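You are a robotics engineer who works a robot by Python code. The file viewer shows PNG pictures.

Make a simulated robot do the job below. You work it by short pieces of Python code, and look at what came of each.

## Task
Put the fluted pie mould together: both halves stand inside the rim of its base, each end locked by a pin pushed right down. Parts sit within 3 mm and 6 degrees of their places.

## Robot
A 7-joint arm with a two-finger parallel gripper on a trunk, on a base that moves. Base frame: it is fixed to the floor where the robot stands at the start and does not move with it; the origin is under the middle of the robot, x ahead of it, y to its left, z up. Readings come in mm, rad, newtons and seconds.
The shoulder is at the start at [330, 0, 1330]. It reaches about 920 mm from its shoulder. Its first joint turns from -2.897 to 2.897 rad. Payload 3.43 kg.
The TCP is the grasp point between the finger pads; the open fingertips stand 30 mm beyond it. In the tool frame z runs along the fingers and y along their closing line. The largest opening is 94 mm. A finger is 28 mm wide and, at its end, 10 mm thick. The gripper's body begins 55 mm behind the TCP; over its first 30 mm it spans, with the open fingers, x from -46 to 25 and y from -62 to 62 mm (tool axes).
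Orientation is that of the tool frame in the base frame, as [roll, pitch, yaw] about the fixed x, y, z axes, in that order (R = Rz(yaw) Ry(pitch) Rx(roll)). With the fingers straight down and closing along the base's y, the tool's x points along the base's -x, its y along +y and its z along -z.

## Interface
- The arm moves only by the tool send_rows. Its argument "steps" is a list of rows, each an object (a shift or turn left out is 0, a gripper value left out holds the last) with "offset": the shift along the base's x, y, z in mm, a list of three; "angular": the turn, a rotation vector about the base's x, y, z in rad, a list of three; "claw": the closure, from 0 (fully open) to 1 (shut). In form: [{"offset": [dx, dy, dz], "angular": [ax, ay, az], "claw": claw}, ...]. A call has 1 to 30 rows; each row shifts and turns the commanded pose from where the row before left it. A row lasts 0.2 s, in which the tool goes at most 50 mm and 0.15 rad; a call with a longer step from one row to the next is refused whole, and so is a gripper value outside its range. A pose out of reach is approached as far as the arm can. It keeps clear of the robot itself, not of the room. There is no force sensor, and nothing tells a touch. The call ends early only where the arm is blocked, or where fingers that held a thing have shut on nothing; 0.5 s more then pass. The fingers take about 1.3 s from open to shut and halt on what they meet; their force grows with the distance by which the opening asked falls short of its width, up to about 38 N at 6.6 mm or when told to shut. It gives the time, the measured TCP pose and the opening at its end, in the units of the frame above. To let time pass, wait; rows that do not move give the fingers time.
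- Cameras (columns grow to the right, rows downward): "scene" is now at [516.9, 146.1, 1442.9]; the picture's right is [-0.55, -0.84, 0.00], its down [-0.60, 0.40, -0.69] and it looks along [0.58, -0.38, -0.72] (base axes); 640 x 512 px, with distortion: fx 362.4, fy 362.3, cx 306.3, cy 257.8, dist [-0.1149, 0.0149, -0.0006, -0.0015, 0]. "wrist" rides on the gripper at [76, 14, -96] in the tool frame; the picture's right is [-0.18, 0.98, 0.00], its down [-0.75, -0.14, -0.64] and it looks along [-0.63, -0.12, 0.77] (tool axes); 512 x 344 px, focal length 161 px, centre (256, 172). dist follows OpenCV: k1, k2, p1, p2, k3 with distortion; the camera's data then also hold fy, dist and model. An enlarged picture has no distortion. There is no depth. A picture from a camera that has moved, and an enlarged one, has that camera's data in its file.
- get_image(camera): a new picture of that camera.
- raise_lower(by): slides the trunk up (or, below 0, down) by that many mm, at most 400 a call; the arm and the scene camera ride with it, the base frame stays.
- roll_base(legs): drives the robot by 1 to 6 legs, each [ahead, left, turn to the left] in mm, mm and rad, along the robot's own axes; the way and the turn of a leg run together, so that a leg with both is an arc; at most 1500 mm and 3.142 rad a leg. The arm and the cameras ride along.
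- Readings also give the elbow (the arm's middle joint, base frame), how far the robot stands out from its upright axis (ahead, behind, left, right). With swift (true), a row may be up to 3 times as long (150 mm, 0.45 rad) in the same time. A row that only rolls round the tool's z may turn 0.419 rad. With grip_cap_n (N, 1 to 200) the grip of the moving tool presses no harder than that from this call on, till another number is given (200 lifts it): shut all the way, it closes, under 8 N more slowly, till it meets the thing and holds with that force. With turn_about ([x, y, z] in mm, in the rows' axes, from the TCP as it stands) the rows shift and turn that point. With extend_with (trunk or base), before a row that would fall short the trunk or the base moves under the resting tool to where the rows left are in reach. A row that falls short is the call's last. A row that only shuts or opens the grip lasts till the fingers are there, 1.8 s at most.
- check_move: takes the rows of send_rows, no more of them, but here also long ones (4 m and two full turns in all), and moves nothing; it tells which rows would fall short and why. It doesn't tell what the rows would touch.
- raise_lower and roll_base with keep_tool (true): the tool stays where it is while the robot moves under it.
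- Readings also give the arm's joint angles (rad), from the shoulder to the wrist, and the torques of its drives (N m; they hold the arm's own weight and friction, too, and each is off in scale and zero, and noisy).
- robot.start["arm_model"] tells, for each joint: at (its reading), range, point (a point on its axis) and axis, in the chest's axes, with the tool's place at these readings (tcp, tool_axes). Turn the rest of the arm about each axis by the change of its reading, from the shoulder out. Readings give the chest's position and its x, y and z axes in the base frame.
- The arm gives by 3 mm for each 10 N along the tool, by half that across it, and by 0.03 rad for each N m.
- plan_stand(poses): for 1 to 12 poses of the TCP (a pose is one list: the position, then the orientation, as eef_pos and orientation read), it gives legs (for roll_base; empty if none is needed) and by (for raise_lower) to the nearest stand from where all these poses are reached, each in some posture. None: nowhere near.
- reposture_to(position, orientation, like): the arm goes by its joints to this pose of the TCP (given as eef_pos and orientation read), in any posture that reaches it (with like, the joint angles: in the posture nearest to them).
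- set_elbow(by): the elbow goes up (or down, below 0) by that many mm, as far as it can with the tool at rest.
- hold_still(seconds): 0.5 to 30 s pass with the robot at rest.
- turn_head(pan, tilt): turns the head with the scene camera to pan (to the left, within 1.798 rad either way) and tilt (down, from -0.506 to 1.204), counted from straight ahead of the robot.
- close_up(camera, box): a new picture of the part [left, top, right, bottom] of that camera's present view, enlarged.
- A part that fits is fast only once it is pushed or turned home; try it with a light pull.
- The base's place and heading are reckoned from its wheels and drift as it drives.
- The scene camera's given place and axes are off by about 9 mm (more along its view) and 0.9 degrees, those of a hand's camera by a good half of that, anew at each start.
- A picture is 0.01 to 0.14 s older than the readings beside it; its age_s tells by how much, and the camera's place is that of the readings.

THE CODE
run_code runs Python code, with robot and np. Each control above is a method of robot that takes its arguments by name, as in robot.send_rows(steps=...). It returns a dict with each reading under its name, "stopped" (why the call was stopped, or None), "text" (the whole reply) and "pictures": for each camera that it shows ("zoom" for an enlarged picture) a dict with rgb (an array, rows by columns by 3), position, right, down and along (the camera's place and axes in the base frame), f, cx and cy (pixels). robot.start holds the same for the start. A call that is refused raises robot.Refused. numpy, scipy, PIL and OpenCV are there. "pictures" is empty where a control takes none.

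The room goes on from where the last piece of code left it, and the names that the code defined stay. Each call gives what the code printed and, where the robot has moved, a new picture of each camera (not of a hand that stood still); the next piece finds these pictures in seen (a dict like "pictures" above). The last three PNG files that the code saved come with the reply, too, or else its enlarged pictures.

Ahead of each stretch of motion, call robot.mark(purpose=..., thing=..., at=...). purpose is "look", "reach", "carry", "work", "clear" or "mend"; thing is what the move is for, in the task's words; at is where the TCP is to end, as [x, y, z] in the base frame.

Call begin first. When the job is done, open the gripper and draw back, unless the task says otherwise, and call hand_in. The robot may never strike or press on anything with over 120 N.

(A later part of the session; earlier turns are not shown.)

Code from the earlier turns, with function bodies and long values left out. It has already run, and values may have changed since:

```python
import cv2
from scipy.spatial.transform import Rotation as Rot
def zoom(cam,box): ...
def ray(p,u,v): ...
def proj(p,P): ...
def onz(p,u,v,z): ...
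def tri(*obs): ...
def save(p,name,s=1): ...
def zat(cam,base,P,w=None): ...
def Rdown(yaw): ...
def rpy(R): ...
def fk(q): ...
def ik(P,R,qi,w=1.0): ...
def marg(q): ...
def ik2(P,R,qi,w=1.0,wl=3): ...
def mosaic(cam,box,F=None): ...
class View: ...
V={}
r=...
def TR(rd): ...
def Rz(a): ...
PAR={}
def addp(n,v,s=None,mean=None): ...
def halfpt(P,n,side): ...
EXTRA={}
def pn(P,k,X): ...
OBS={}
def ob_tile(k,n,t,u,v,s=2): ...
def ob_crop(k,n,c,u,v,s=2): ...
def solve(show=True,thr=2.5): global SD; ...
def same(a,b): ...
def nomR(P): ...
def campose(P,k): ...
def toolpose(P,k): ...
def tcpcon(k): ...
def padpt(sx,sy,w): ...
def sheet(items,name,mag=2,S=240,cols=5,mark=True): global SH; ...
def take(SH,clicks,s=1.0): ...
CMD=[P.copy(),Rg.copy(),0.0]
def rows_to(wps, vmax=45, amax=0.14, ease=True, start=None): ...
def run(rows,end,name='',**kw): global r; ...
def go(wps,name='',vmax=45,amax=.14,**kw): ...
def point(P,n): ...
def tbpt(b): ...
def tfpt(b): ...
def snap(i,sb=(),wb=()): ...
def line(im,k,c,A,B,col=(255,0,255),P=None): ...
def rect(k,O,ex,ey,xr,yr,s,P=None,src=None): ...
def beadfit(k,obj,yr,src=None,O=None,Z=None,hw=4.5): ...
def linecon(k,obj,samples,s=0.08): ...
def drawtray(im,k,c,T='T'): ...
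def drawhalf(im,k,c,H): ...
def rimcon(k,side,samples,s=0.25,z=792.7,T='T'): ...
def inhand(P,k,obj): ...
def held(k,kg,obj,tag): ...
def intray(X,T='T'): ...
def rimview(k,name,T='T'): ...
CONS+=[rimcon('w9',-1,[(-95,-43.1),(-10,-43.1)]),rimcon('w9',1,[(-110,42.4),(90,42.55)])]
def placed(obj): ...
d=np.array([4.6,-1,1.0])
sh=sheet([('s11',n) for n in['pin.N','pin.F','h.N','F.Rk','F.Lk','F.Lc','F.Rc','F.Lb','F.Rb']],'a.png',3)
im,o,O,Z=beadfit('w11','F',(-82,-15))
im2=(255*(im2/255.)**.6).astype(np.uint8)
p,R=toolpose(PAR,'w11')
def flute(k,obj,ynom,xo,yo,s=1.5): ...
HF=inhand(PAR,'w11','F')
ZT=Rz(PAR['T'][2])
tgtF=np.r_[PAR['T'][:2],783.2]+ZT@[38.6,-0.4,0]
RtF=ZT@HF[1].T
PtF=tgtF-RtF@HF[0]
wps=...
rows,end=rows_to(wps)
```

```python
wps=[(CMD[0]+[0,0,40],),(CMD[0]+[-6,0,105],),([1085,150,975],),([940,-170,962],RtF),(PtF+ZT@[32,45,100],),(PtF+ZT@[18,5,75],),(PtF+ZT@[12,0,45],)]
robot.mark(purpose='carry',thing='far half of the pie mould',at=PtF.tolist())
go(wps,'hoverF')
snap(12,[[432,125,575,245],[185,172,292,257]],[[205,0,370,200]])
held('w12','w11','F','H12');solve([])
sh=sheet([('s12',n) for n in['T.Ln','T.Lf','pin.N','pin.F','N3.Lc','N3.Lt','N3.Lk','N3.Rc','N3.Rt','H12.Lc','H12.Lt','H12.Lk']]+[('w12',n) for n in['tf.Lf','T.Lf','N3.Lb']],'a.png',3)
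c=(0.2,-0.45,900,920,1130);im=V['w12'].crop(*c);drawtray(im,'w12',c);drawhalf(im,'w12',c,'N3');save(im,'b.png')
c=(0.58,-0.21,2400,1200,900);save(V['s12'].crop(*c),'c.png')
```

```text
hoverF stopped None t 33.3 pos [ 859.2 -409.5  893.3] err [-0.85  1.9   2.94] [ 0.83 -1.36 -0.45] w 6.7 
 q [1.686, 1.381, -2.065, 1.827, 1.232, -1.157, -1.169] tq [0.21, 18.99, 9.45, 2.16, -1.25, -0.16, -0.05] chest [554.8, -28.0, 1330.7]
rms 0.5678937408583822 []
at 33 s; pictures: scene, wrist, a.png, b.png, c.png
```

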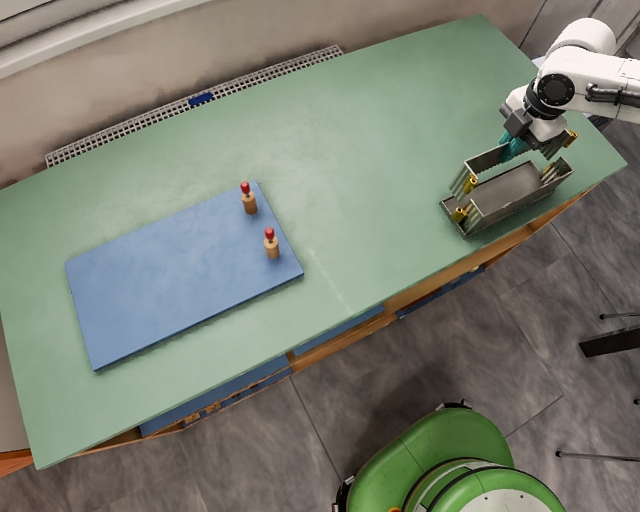

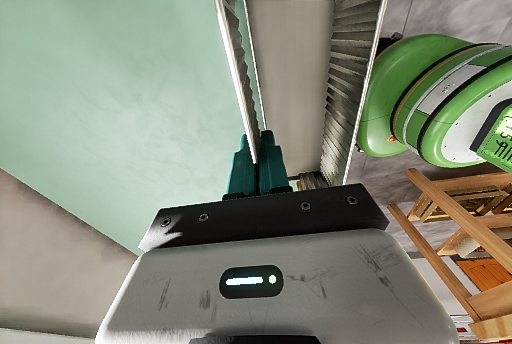

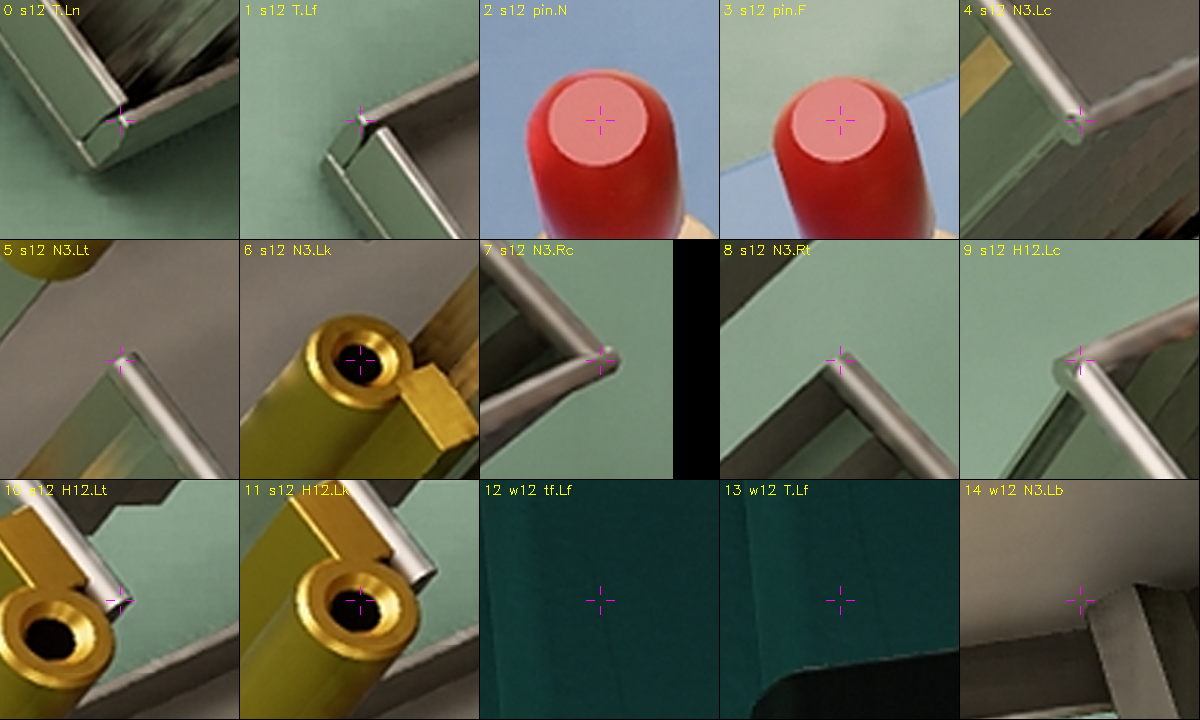

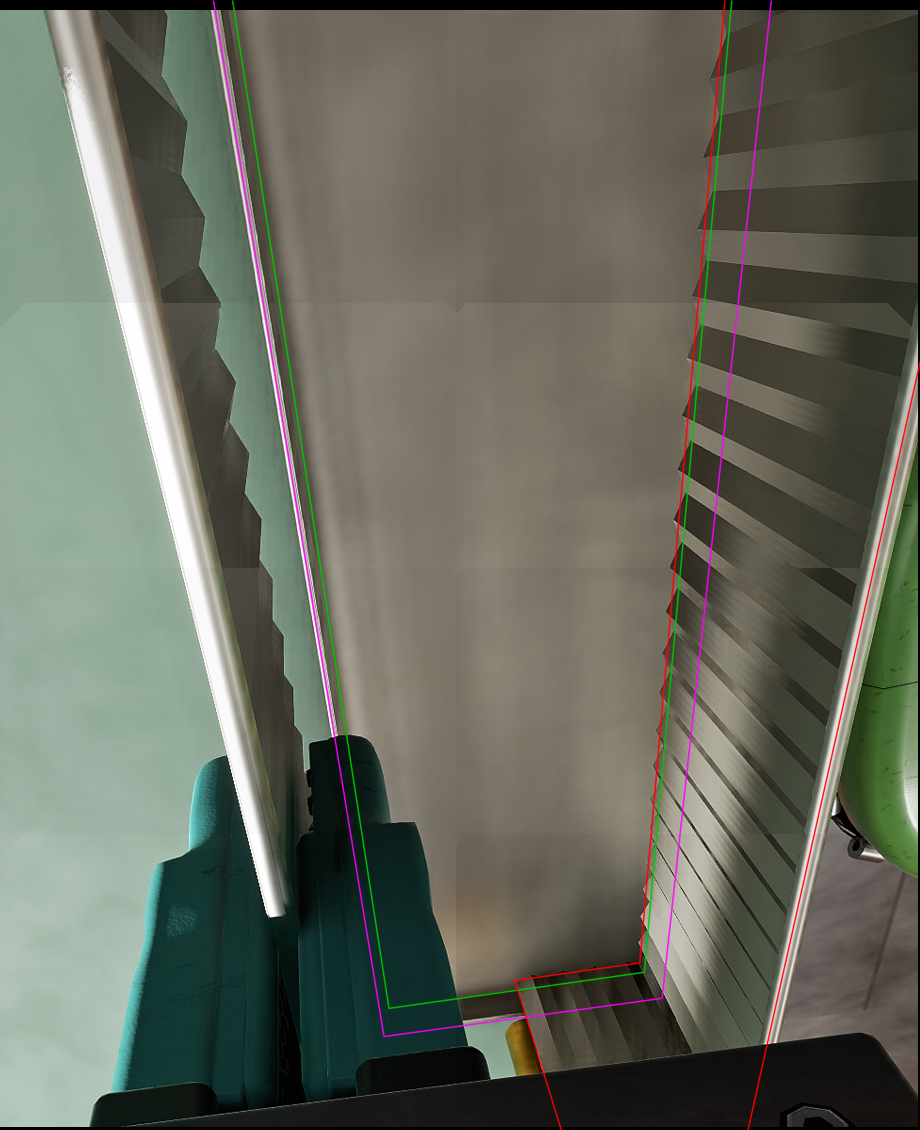

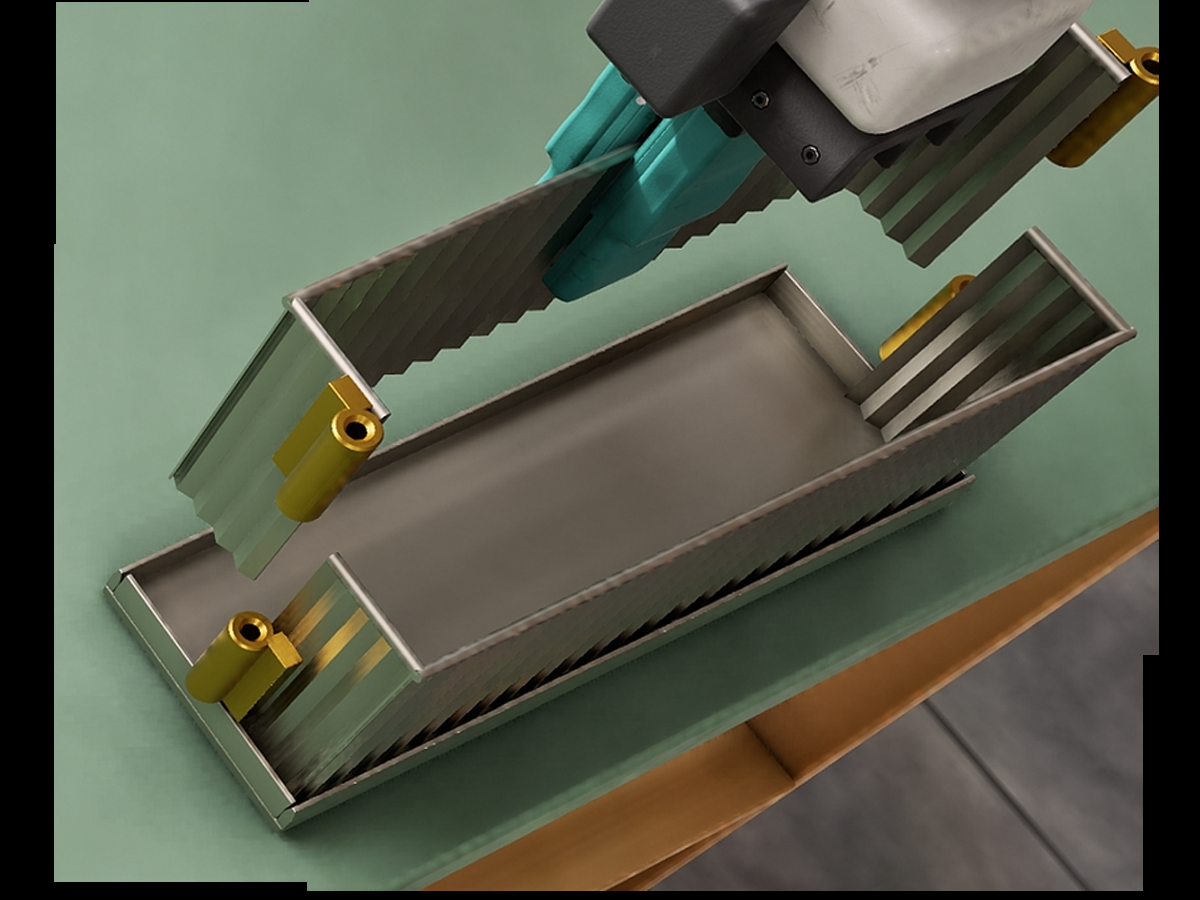

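```python
take(sh,[(122,119),(362,119),(598,121),(839,121),(1078,119),(124,359),(358,362),(602,359),(838,360),(1078,365),(120,606),(357,606)],1.0)
def flview(k,name):
    Z=Rz(PAR['N3'][2]);im,xs,ys=rect(k,np.r_[PAR['N3'][:2],PAR['zf']],Z[:,0],Z[:,1],(-5,5),(-90,10),(20,10));im=(255*(im/255.)**.6).astype(np.uint8);im[::3,130]=(255,0,0)
    for y in range(0,100,10): im[y*10,::3]=(255,0,0)
    p,R=toolpose(PAR,k);H=inhand(PAR,'w11','F');Z=R@H[1]
    im2,xs,ys=rect(k,p+R@H[0],Z[:,0],Z[:,1],(-5,5),(-100,0),(20,10));im2=(255*(im2/255.)**.6).astype(np.uint8);im2[::3,70]=(255,0,0)
    for y in range(0,100,10): im2[y*10,::3]=(255,0,0)
    Z=Rz(PAR['T'][2]);im3,xs,ys=rect(k,np.r_[PAR['T'][:2],792.7],Z[:,0],Z[:,1],(34,50),(-125,125),(20,4));im3[::2,int((PAR['tray'][1]/2-34)*20)]=(255,0,255)
    save(np.hstack([im,im2,im3]),name)
def fluteN3(k,ynom,u,v,s=1.5):
    n=f'N3.fl{ynom}';EXTRA[n]=lambda P:np.r_[P['N3'][:2],P['zf']]+Rz(P['N3'][2])@[1.5,ynom,0]
    OBS[k,n]=(pn(PAR,k,np.r_[PAR['N3'][:2],PAR['zf']]+Rz(PAR['N3'][2])@[u/20-5,v/10-90,0]),s/955)
flview('w12','b.png')
sh=sheet([('s12',n) for n in['T.Rn','T.Rf','H12.Rt','H12.Rb','H12.Lb']],'a.png',3)
```

```text
at 33 s; pictures: b.png, a.png
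```

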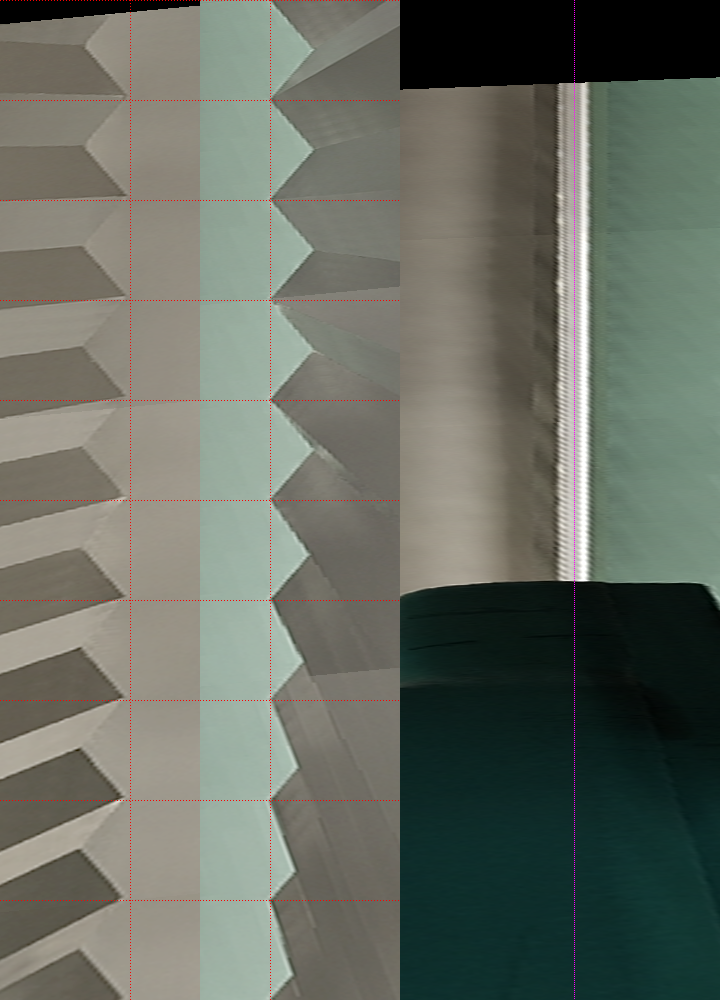

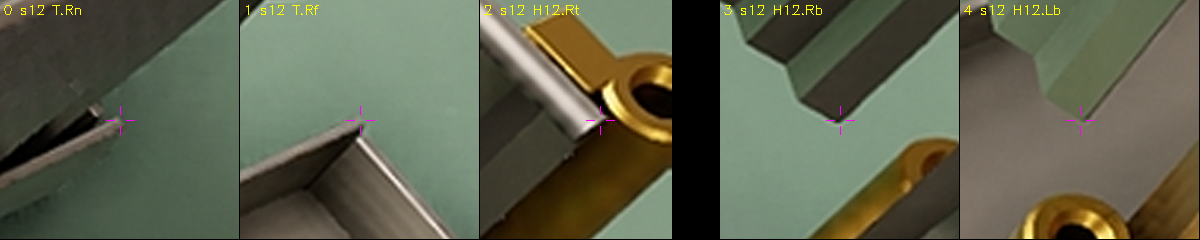

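```python
take(sh,[(121,122),(361,122),(595,128)],1.2)
fluteN3('w12',-80,127,96);fluteN3('w12',-40,125,496);fluteN3('w12',0,122,898)
CONS.append(rimcon('w12',1,[(-100,42.7),(15,42.65)]))
solve(['half','zf','N3','T','tray'])
def inN(X): return Rz(PAR['N3'][2]).T@(X-np.r_[PAR['N3'][:2],PAR['zf']])-[PAR['half'][4],0,0]
for b in('Ld','Rd'): print('N3',b,intray(point(PAR,'N3.'+b)))
for b in('Ld','Lb','Rd','Rb','Lk','Rk'): print(b,intray(point(PAR,'H12.'+b)),inN(point(PAR,'H12.'+b)))
p,R=toolpose(PAR,'w12');print(p,ZT.T@(p-CMD[0]),Rot.from_matrix(R@CMD[1].T).as_rotvec()*1e3)
```

```text
rms 0.5600149807131584 []
half [237.41  38.14  78.63   8.81  38.29  79.49  45.52] +- [0.2  0.1  0.47 0.09 0.12 0.47 0.52]
zf [783.19] +- [0.97]
N3 [ 771.2169 -400.5311   -0.1377] +- [0.33 0.54 0.  ]
T [ 809.9069 -404.5686   -0.1355] +- [0.3  0.39 0.  ]
tray [248.5039  85.4636 792.9824] +- [0.29 0.15 0.97]
N3 Ld [-38.62 117.48 783.19]
N3 Rd [ -39.14 -119.93  783.19]
Ld [ 49.71 119.12 831.43] [ 50.03 120.54  48.23]
Lb [ 11.41 119.18 831.4 ] [ 11.74 120.51  48.21]
Rd [  49.36 -118.28  831.11] [  50.21 -116.86   47.91]
Rb [  11.07 -118.23  831.08] [  11.91 -116.89   47.89]
Lk [ 11.37 127.88 910.9 ] [ 11.68 129.22 127.71]
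Rk [  11.   -127.14  910.56] [  11.87 -125.81  127.37]
[ 859.14 -410.5   893.46] [-1.02  0.76  3.11] [ 0.93 -0.54 -1.96]
at 33 s; pictures: none, as the robot has not moved
```

```python
go([(CMD[0]+ZT@[-8.8,-1.3,-32],)],'rimF',vmax=14)
def chk(i):
    snap(i,[[432,140,580,245],[185,172,292,257]],[[205,0,385,170]])
    held(f'w{i}','w11','F',f'H{i}');solve([])
    flview(f'w{i}','b.png');c=(0.58,-0.19,2400,1200,800);save(V[f's{i}'].crop(*c),'c.png')
    return sheet([(f's{i}',n) for n in['T.Ln','T.Lf','pin.N','pin.F','N3.Lc','N3.Rc',f'H{i}.Lc',f'H{i}.Lk',f'H{i}.Rk',f'H{i}.Rt']],'a.png',3)
sh=chk(13)
```

```text
rimF stopped None t 34.4 pos [ 851.4 -411.8  858.9] err [ 0.25 -0.3   0.54] [ 0.83 -1.36 -0.45] w 6.7 
 q [1.691, 1.325, -2.108, 1.773, 1.183, -1.119, -1.189] tq [0.27, 18.47, 9.3, 3.01, -1.2, -0.03, -0.17] chest [554.8, -28.0, 1330.6]
rms 0.5600879037399037 []
at 34 s; pictures: scene, wrist, b.png, c.png, a.png
```

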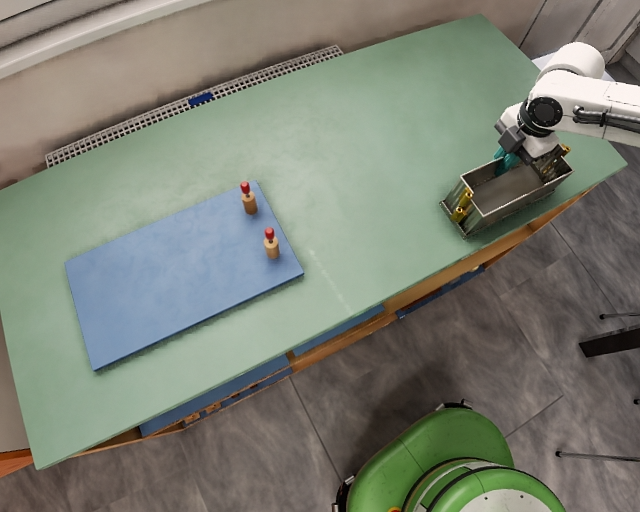

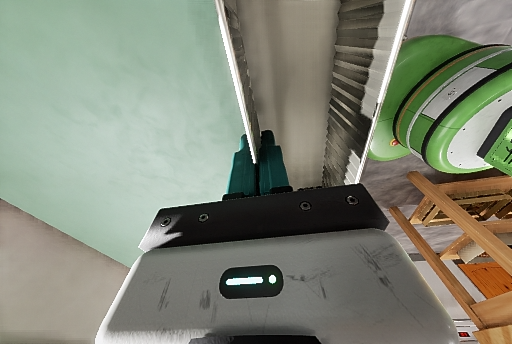

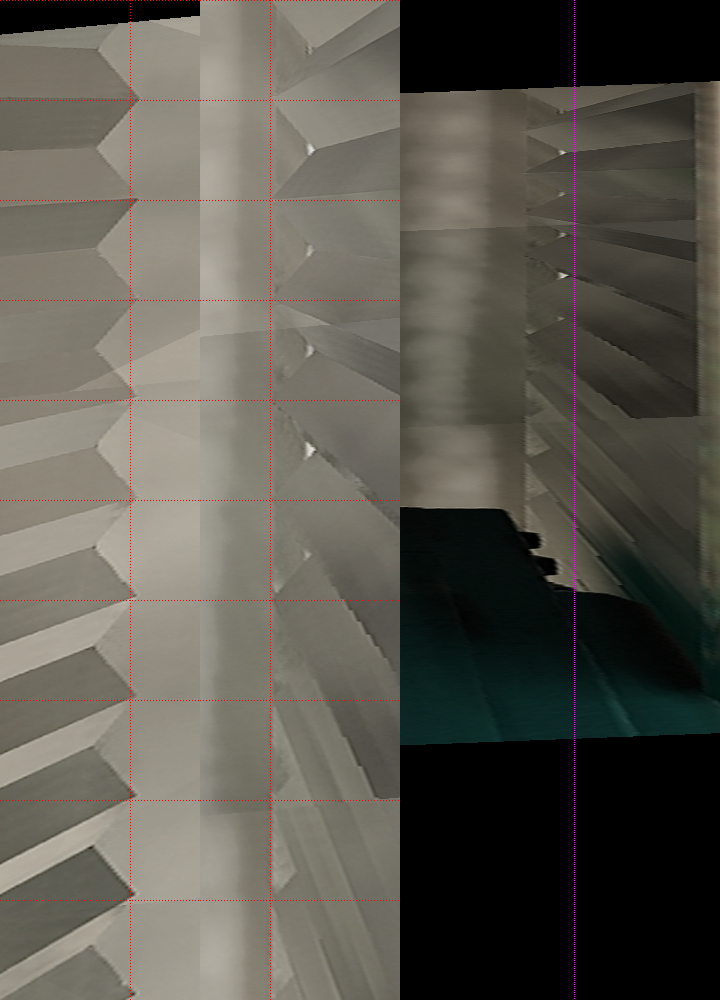

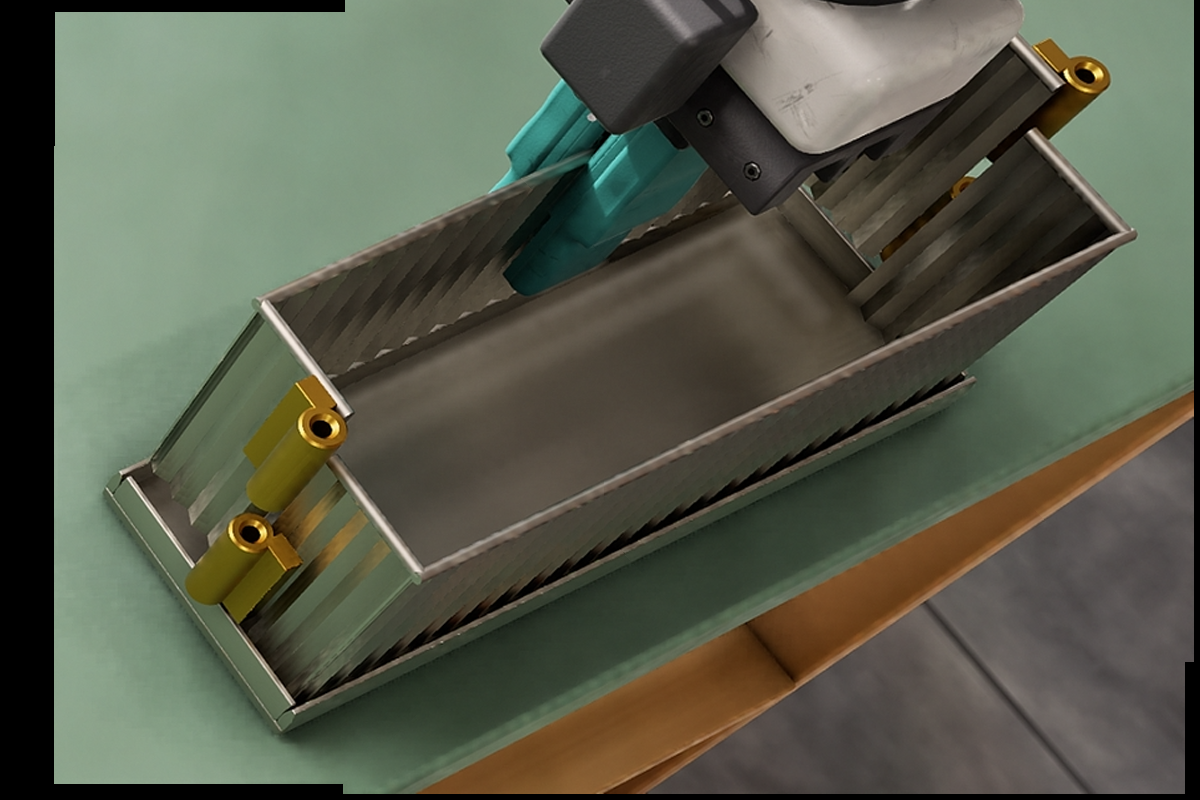

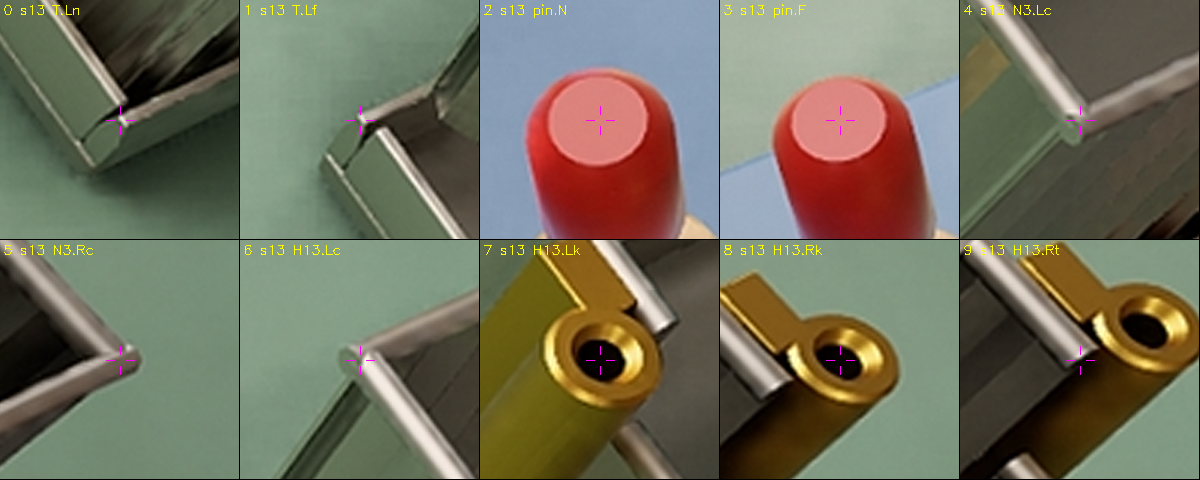

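```python
take(sh,[(122,119),(362,119),(598,121),(839,120),(1079,119),(122,359),(363,357),(602,357),(843,358),(1080,358)],1.0)
fluteN3('w13',-80,138,98);fluteN3('w13',-40,137,497);fluteN3('w13',0,135,894)
solve(['zf','N3','T'])
for b in('Ld','Rd','Lk','Rk'): print(b,intray(point(PAR,'H13.'+b)),inN(point(PAR,'H13.'+b)))
p,R=toolpose(PAR,'w13');print(p,ZT.T@(p-CMD[0]),Rot.from_matrix(R@CMD[1].T).as_rotvec()*1e3)
```

```text
rms 0.5491539499025068 []
zf [782.91] +- [0.92]
N3 [ 771.2607 -400.6634   -0.1378] +- [0.3  0.46 0.  ]
T [ 809.9362 -404.5852   -0.1355] +- [0.29 0.39 0.  ]
Ld [ 41.66 117.11 797.16] [ 41.94 118.63  14.25]
Rd [  41.17 -120.32  796.59] [  42.   -118.8    13.69]
Lk [  3.22 125.81 876.71] [  3.48 127.25  93.81]
Rk [   2.69 -129.24  876.11] [   3.54 -127.8    93.2 ]
[ 850.74 -411.46  859.18] [-0.42 -0.03  0.83] [ 1.33 -2.   -2.5 ]
at 34 s; pictures: none, as the robot has not moved
```

```python
go([(CMD[0]+ZT@[-3.1,0.2,-2.8],),(CMD[0]+ZT@[-3.3,0.2,-14.6],)],'setF',vmax=4.5)
sh=chk(14)
```

```text
setF stopped None t 35.8 pos [ 848.  -411.8  844. ] err [ 0.09 -0.95  0.24] [ 0.83 -1.36 -0.45] w 6.7 
 q [1.689, 1.3, -2.124, 1.749, 1.162, -1.103, -1.196] tq [1.16, 18.82, 8.39, 0.92, -1.64, -0.29, -0.12] chest [554.7, -27.8, 1330.7]
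rms 0.5492245843539588 []
at 36 s; pictures: scene, wrist, b.png, c.png, a.png
```

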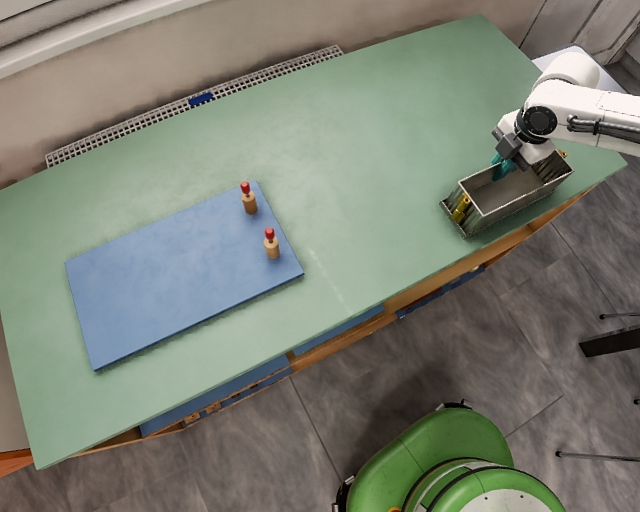

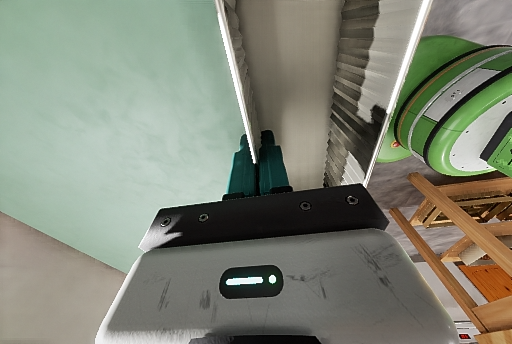

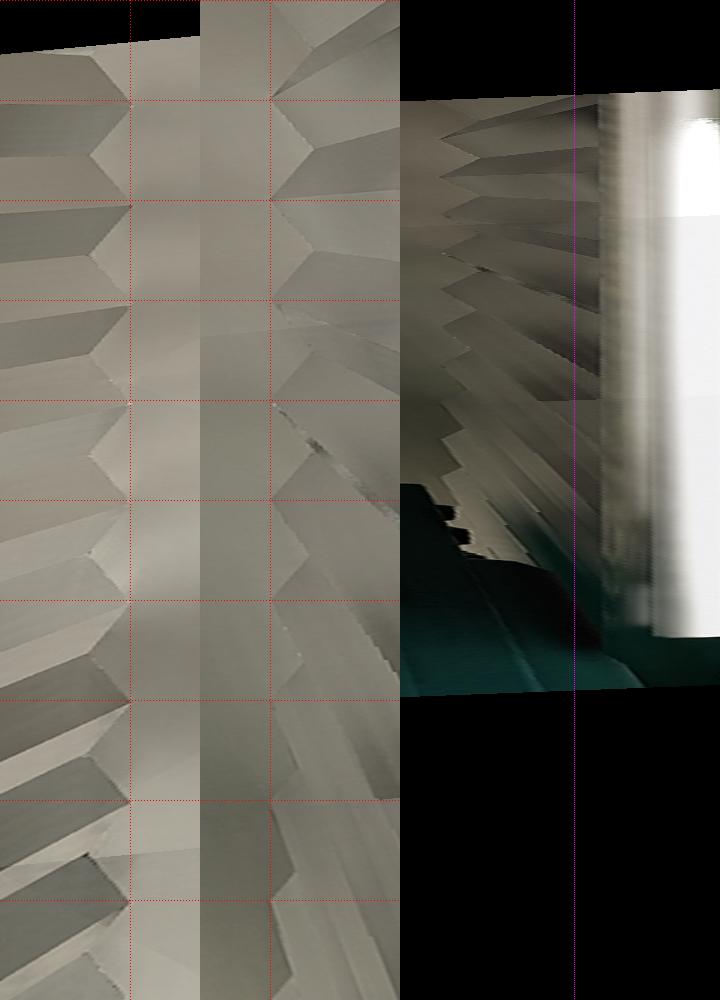

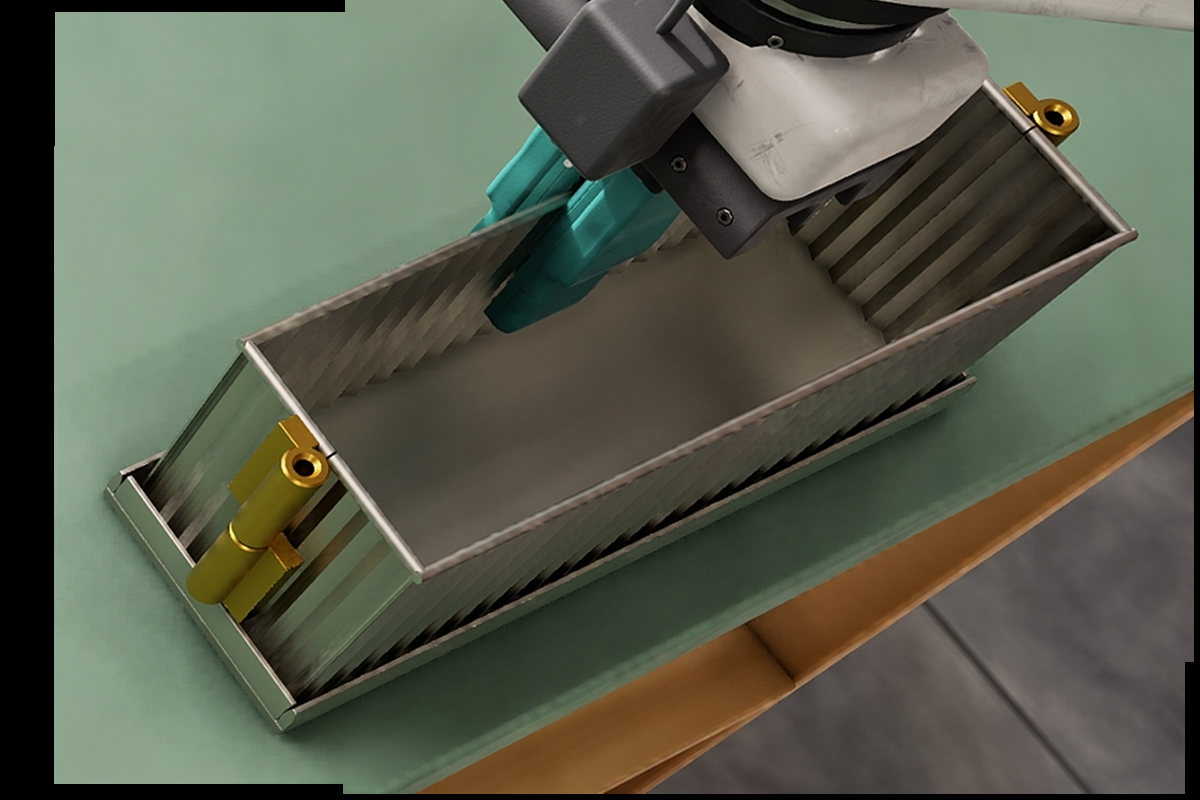

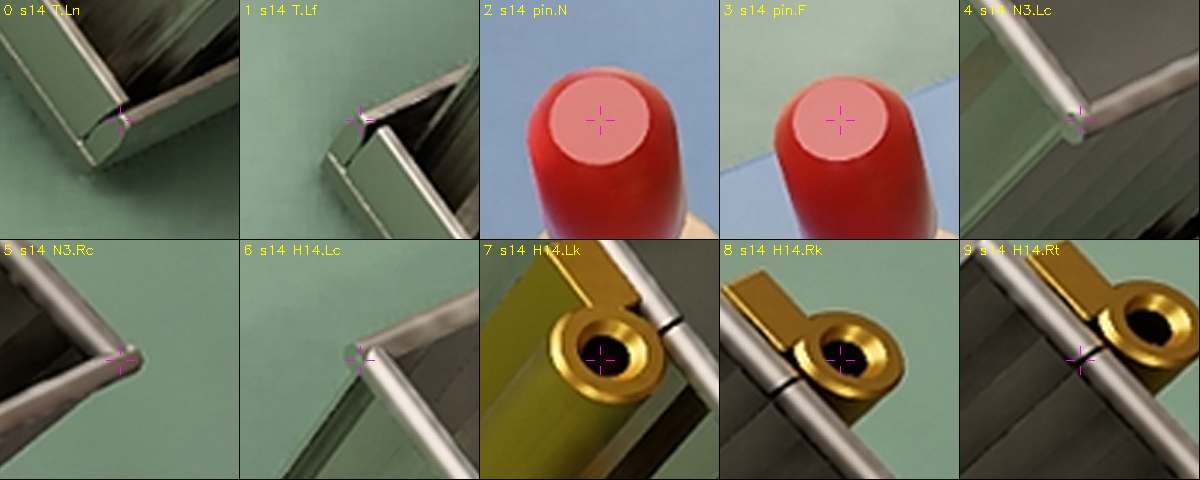

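```python
take(sh,[(123,119),(363,119),(599,120),(840,119),(1080,119),(124,359),(368,354),(607,354),(848,355),(1085,353)],1.0)
fluteN3('w14',-80,132,104);fluteN3('w14',-40,131,503);fluteN3('w14',0,129,903)
solve(['zf','N3','pinN','hN','pinF','hF','pinz','zb'])
for b in('Ld','Rd','Lk','Rk'): print(b,intray(point(PAR,'H14.'+b)),inN(point(PAR,'H14.'+b)))
def sideview(k,X,zr,hw=15,s=10,src=None,grid=10,up=np.array([0,0,1.])):
    C,_=campose(PAR,k);d=X-C;ex=np.cross(d,up);ex/=np.linalg.norm(ex)
    im,xs,ys=rect(k,X,ex,-up,(-hw,hw),(-zr[1],-zr[0]),(s,s),src=src);im=im.copy();im[::3,int(hw*s)]=(0,255,255)
    for z in range(int(np.ceil(zr[0]/grid)*grid),int(zr[1]),grid):
        v=min(int((zr[1]-z)*s),len(im)-1);im[v,::4]=(0,255,255);cv2.putText(im,str(z),(2,v-2),0,.4,(255,255,0))
    cv2.putText(im,k,(2,12),0,.5,(255,255,0));return im,ex
ims=[]
for n in 'NF':
    for k in('s0','w2'):
        im,ex=sideview(k,np.r_[PAR['h'+n],PAR['zb']],(30,104));ims.append(im);print(n,k,ex)
save(np.hstack(ims),'a.png')
```

```text
rms 0.5394591721072436 []
zf [782.81] +- [0.9]
N3 [ 771.2647 -400.675    -0.1379] +- [0.28 0.44 0.  ]
pinN [961.6   44.36] +- [0.29 0.43]
hN [960.95  45.61] +- [0.3  0.44]
pinF [1059.22   33.19] +- [0.32 0.44]
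hF [1060.15   32.33] +- [0.35 0.44]
pinz [91.06 49.98] +- [0.46 0.47]
zb [790.84] +- [0.97]
Ld [ 38.41 117.47 782.61] [ 38.67 119.02  -0.19]
Rd [  38.25 -119.95  782.02] [  39.08 -118.41   -0.79]
Lk [  0.03 126.11 862.25] [  0.27 127.56  79.45]
Rk [  -0.14 -128.94  861.61] [   0.71 -127.49   78.81]
N s0 [-0.23 -0.97  0.  ]
N w2 [ 0.96 -0.28  0.  ]
F s0 [-0.22 -0.98  0.  ]
F w2 [ 0.88 -0.47  0.  ]
at 36 s; pictures: a.png
```

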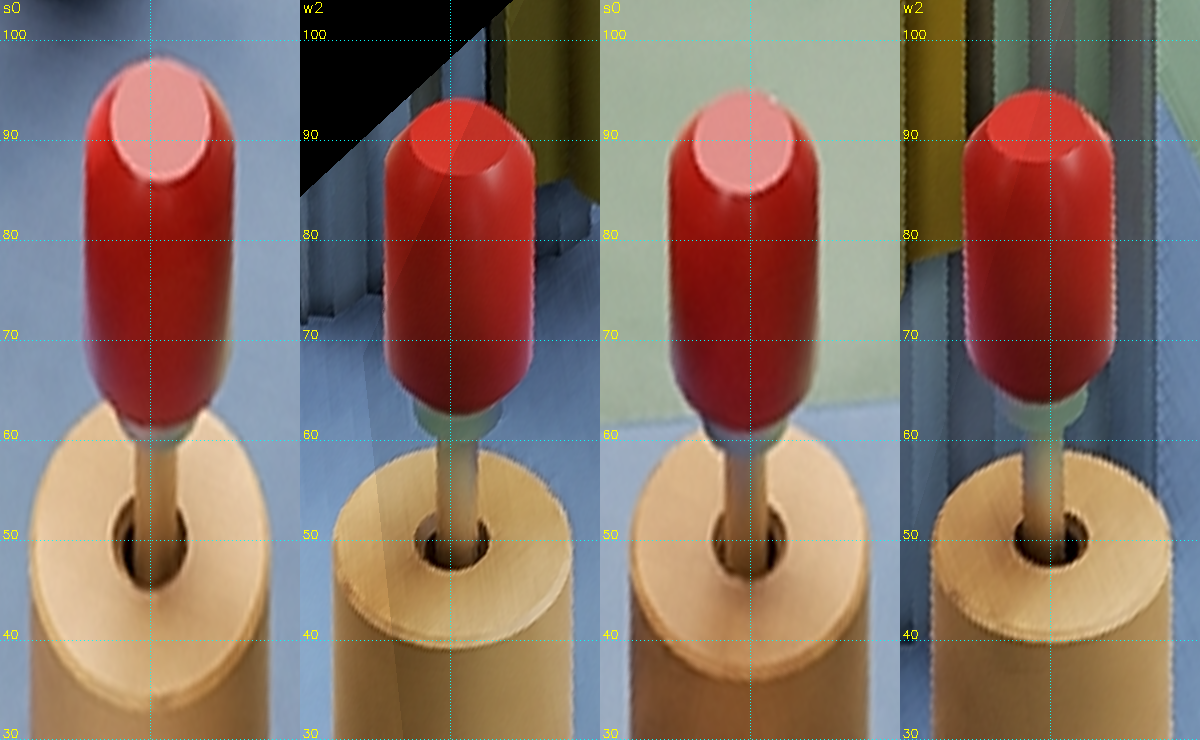

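```python
Rp=Rdown(0.35);Pp=np.r_[PAR['pinN']+[-0.05,0.1],891]
st=[CMD[0],CMD[1],0.6]
wps=[(CMD[0]+[0,0,65],),(CMD[0]+[25,50,100],),(Pp+[-15,-50,60],Rp),(Pp+[0,0,35],Rp)]
rows,end=rows_to(wps,start=st);print(len(rows),robot.check_move(steps=rows+[{'offset':[0,0,-35]}])['text'])
robot.mark(purpose='clear',thing='far half of the pie mould',at=(CMD[0]+[0,0,65]).tolist())
run([{'claw':0.6}],st,'relF')
robot.mark(purpose='reach',thing='first pin',at=Pp.tolist())
run(rows,end,'prePin1');
```

```text
14 every row is in reach
relF stopped None t 36.8 pos [ 847.6 -411.2  844.6] err [-0.31 -0.35  0.84] [ 0.83 -1.36 -0.45] w 38.1 
 q [1.689, 1.299, -2.126, 1.744, 1.162, -1.101, -1.199] tq [0.02, 18.73, 8.95, 1.82, -0.97, -0.06, -0.03] chest [554.7, -28.0, 1330.6]
prePin1 stopped None t 40.0 pos [962.1  43.8 924.8] err [ 0.55 -0.66 -1.2 ] [-3.56  5.09  1.6 ] w 38.1 
 q [0.894, 0.977, -1.824, 2.115, 0.944, -1.686, 0.915] tq [0.83, 13.13, 7.49, 5.49, -1.11, 0.07, -0.19] chest [554.3, -27.5, 1330.4]
at 40 s; pictures: scene, wrist
```

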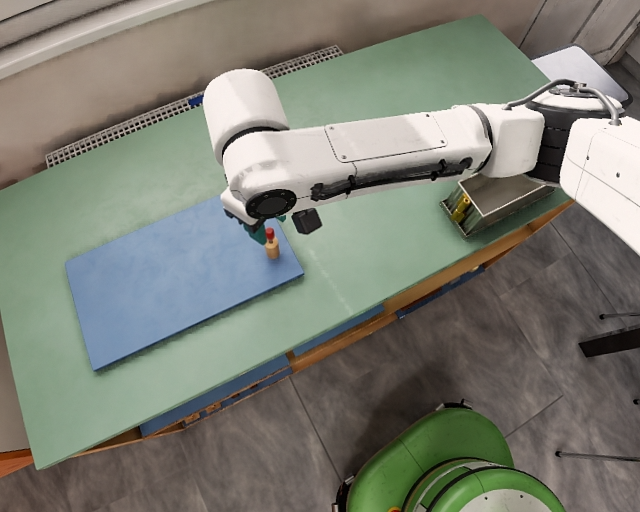

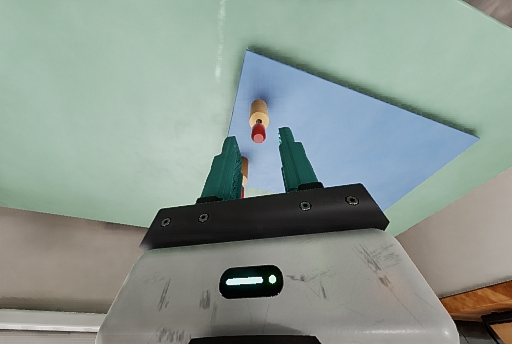

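```python
snap(15,[[432,160,539,245],[215,195,322,280]],[[216,92,302,150]])
solve([])
addp('F3',np.r_[(np.r_[PAR['T'][:2],0]+ZT@[38.3,-1.2,0])[:2],PAR['T'][2]],[2,2,.01]);placed('F3')
sh=sheet([('s15',n) for n in['T.Ln','T.Lf','pin.N','h.N','N3.Lc','F3.Lk']]+[('w15','pin.N'),('w15','h.N')],'a.png',3)
```

```text
rms 0.5395098546332042 []
at 40 s; pictures: a.png
```

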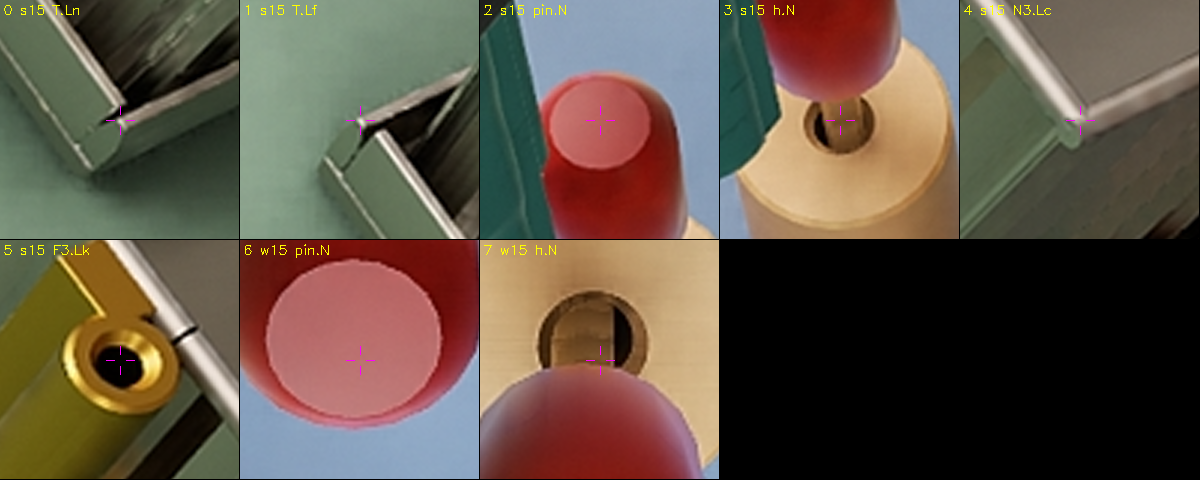

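```python
take(sh,[(121,123),(361,122),(600,124),(839,122),(1077,123),(121,361),(354,339),(594,344)],1.0)
solve(['zb','pinN','hN','pinz','mw'])
p,R=toolpose(PAR,'w15');print(p,p-CMD[0],Rot.from_matrix(R@CMD[1].T).as_rotvec()*1e3,'pin in tool',R.T@(point(PAR,'pin.N')-p))
err=p-CMD[0];eR=Rot.from_matrix(R@CMD[1].T).as_rotvec()
tgt=np.r_[PAR['pinN'],891]-0.6*err
go([(tgt,Rot.from_rotvec(-0.8*eR*[1,1,0]).as_matrix()@CMD[1],0.7)],'atPin1',vmax=18)
snap(16,[],[[216,105,302,180]]);solve([])
sh=sheet([('w16','pin.N'),('w16','h.N')],'a.png',2)
```

```text
rms 0.5359685738265177 []
zb [790.69] +- [0.93]
pinN [961.49  44.37] +- [0.27 0.35]
hN [960.87  45.62] +- [0.28 0.35]
pinz [91.03 49.97] +- [0.46 0.47]
mw [-2.85  3.29 -7.16 -5.38  0.53  2.94] +- [0.25 0.52 0.77 1.22 0.81 0.75]
[961.96  44.89 924.46] [ 0.41  0.43 -1.54] [-4.14  4.34  0.34] pin in tool [ 0.39 -0.22 42.74]
atPin1 stopped None t 41.1 pos [961.6  44.2 891.8] err [ 0.36  0.09 -0.12] [2.63 3.51 0.61] w 28.0 
 q [0.908, 0.956, -1.892, 2.063, 0.888, -1.611, 0.892] tq [-0.05, 12.77, 7.59, 5.18, -1.13, 0.04, -0.12] chest [555.4, -27.7, 1329.7]
rms 0.5360155055357945 []
at 41 s; pictures: scene, wrist, a.png
```

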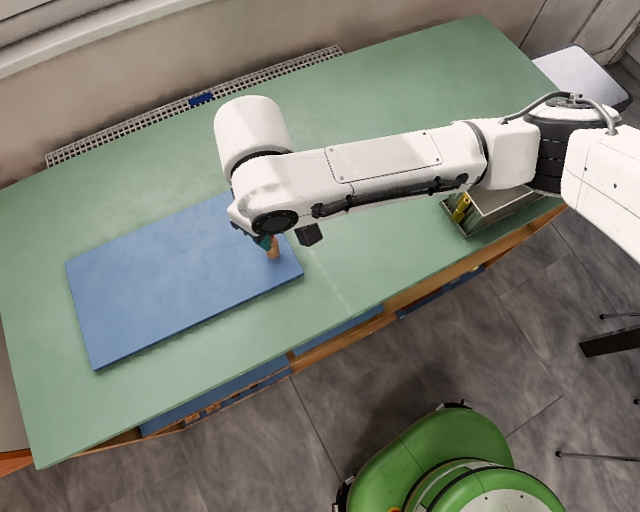

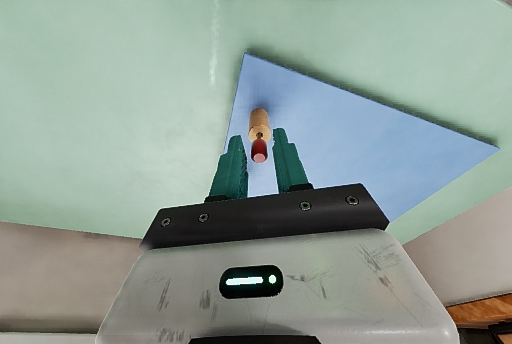

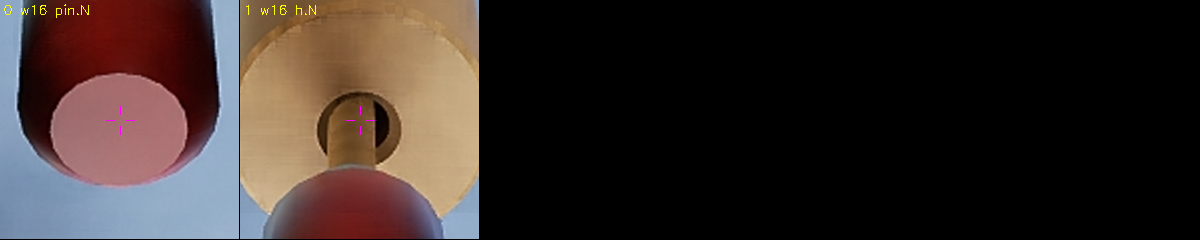

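```python
take(sh,[(119,129),(359,129)],1.0);solve([])
run([{'claw':1.0}],[CMD[0],CMD[1],1.0],'gripPin1')
snap(17,[],[[216,110,302,168]])
if 10<r['gripper_width']<17:
    KR=point(PAR,'F3.Rk');print(KR)
    robot.mark(purpose='carry',thing='first pin',at=(KR+[0,0,105]).tolist())
    rows1,e1=rows_to([(CMD[0]+[0,0,66],)],vmax=25,ease=False)
    rows2,end=rows_to([(CMD[0]+[-5,-25,97],),([905,-200,997],),(KR+[8,30,132],),(KR+[0,0,117],)],start=e1)
    print(robot.check_move(steps=rows1+rows2+[{'offset':[0,0,-85]}])['text'])
    run(rows1+rows2,end,'hoverPin1')
```

```text
rms 0.5335254188353576 []
gripPin1 stopped None t 42.1 pos [961.7  44.3 891.3] err [ 0.46  0.19 -0.62] [2.63 3.51 0.61] w 13.5 
 q [0.908, 0.956, -1.894, 2.061, 0.888, -1.609, 0.892] tq [0.56, 13.07, 8.27, 5.55, -1.07, -0.13, -0.11] chest [555.4, -27.7, 1329.6]
[ 792.57 -532.35  862.53]
every row is in reach
hoverPin1 stopped None t 46.2 pos [ 791.5 -531.7  977.2] err [-1.07  0.65 -2.33] [-3.78  0.11 -0.42] w 13.5 
 q [1.869, 1.344, -1.747, 1.672, 1.325, -1.419, -0.506] tq [-0.02, 20.73, 8.85, 2.09, -1.15, -0.05, -0.03] chest [554.2, -27.6, 1329.7]
at 46 s; pictures: scene, wrist, 249_zoom.png
```

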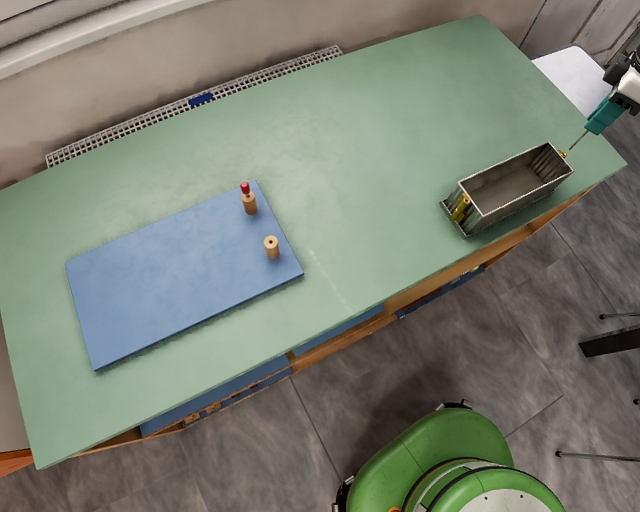

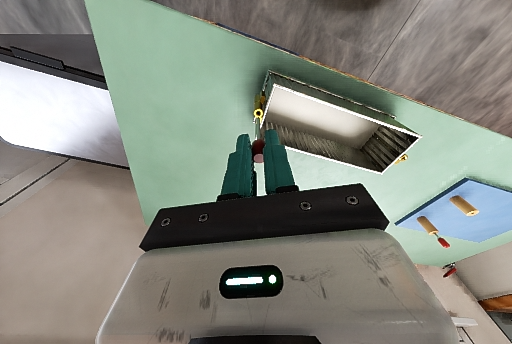

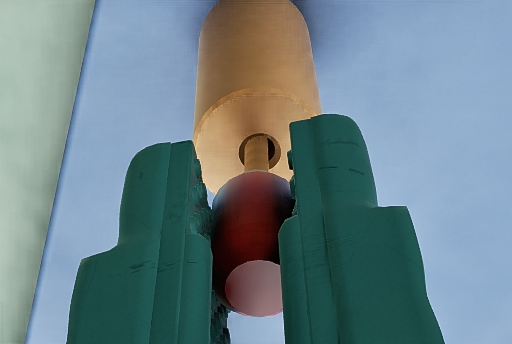

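```python
snap(18,[[432,160,539,245],[525,100,632,186],[205,175,312,260]],[[216,62,302,168],[365,120,451,178]])
solve([])
addp('tip1',[0,0,100.8],[3,3,2])
def tippt(k,n): return lambda P:(lambda pR:pR[0]+pR[1]@P[n])(toolpose(P,k))
EXTRA['tip.18']=tippt('w18','tip1')
sh=sheet([('s18',n) for n in['T.Ln','T.Lf','pin.F','h.N','N3.Lc','F3.Lk','F3.Lc','N3.Rc','F3.Rc','F3.Rk','tip.18']]+[('w18',n) for n in['F3.Rk','tip.18','N3.Rc','N3.Lc','F3.Lc','F3.Lk','T.Rn']],'a.png',3)
save(V['w18'].crop(*pn(PAR,'w18',point(PAR,'tip.18')),2200,900,900),'b.png')
save(V['s18'].crop(*pn(PAR,'s18',point(PAR,'tip.18')),4000,900,900),'c.png')
```

```text
rms 0.5337083077644444 []
at 46 s; pictures: a.png, b.png, c.png
```

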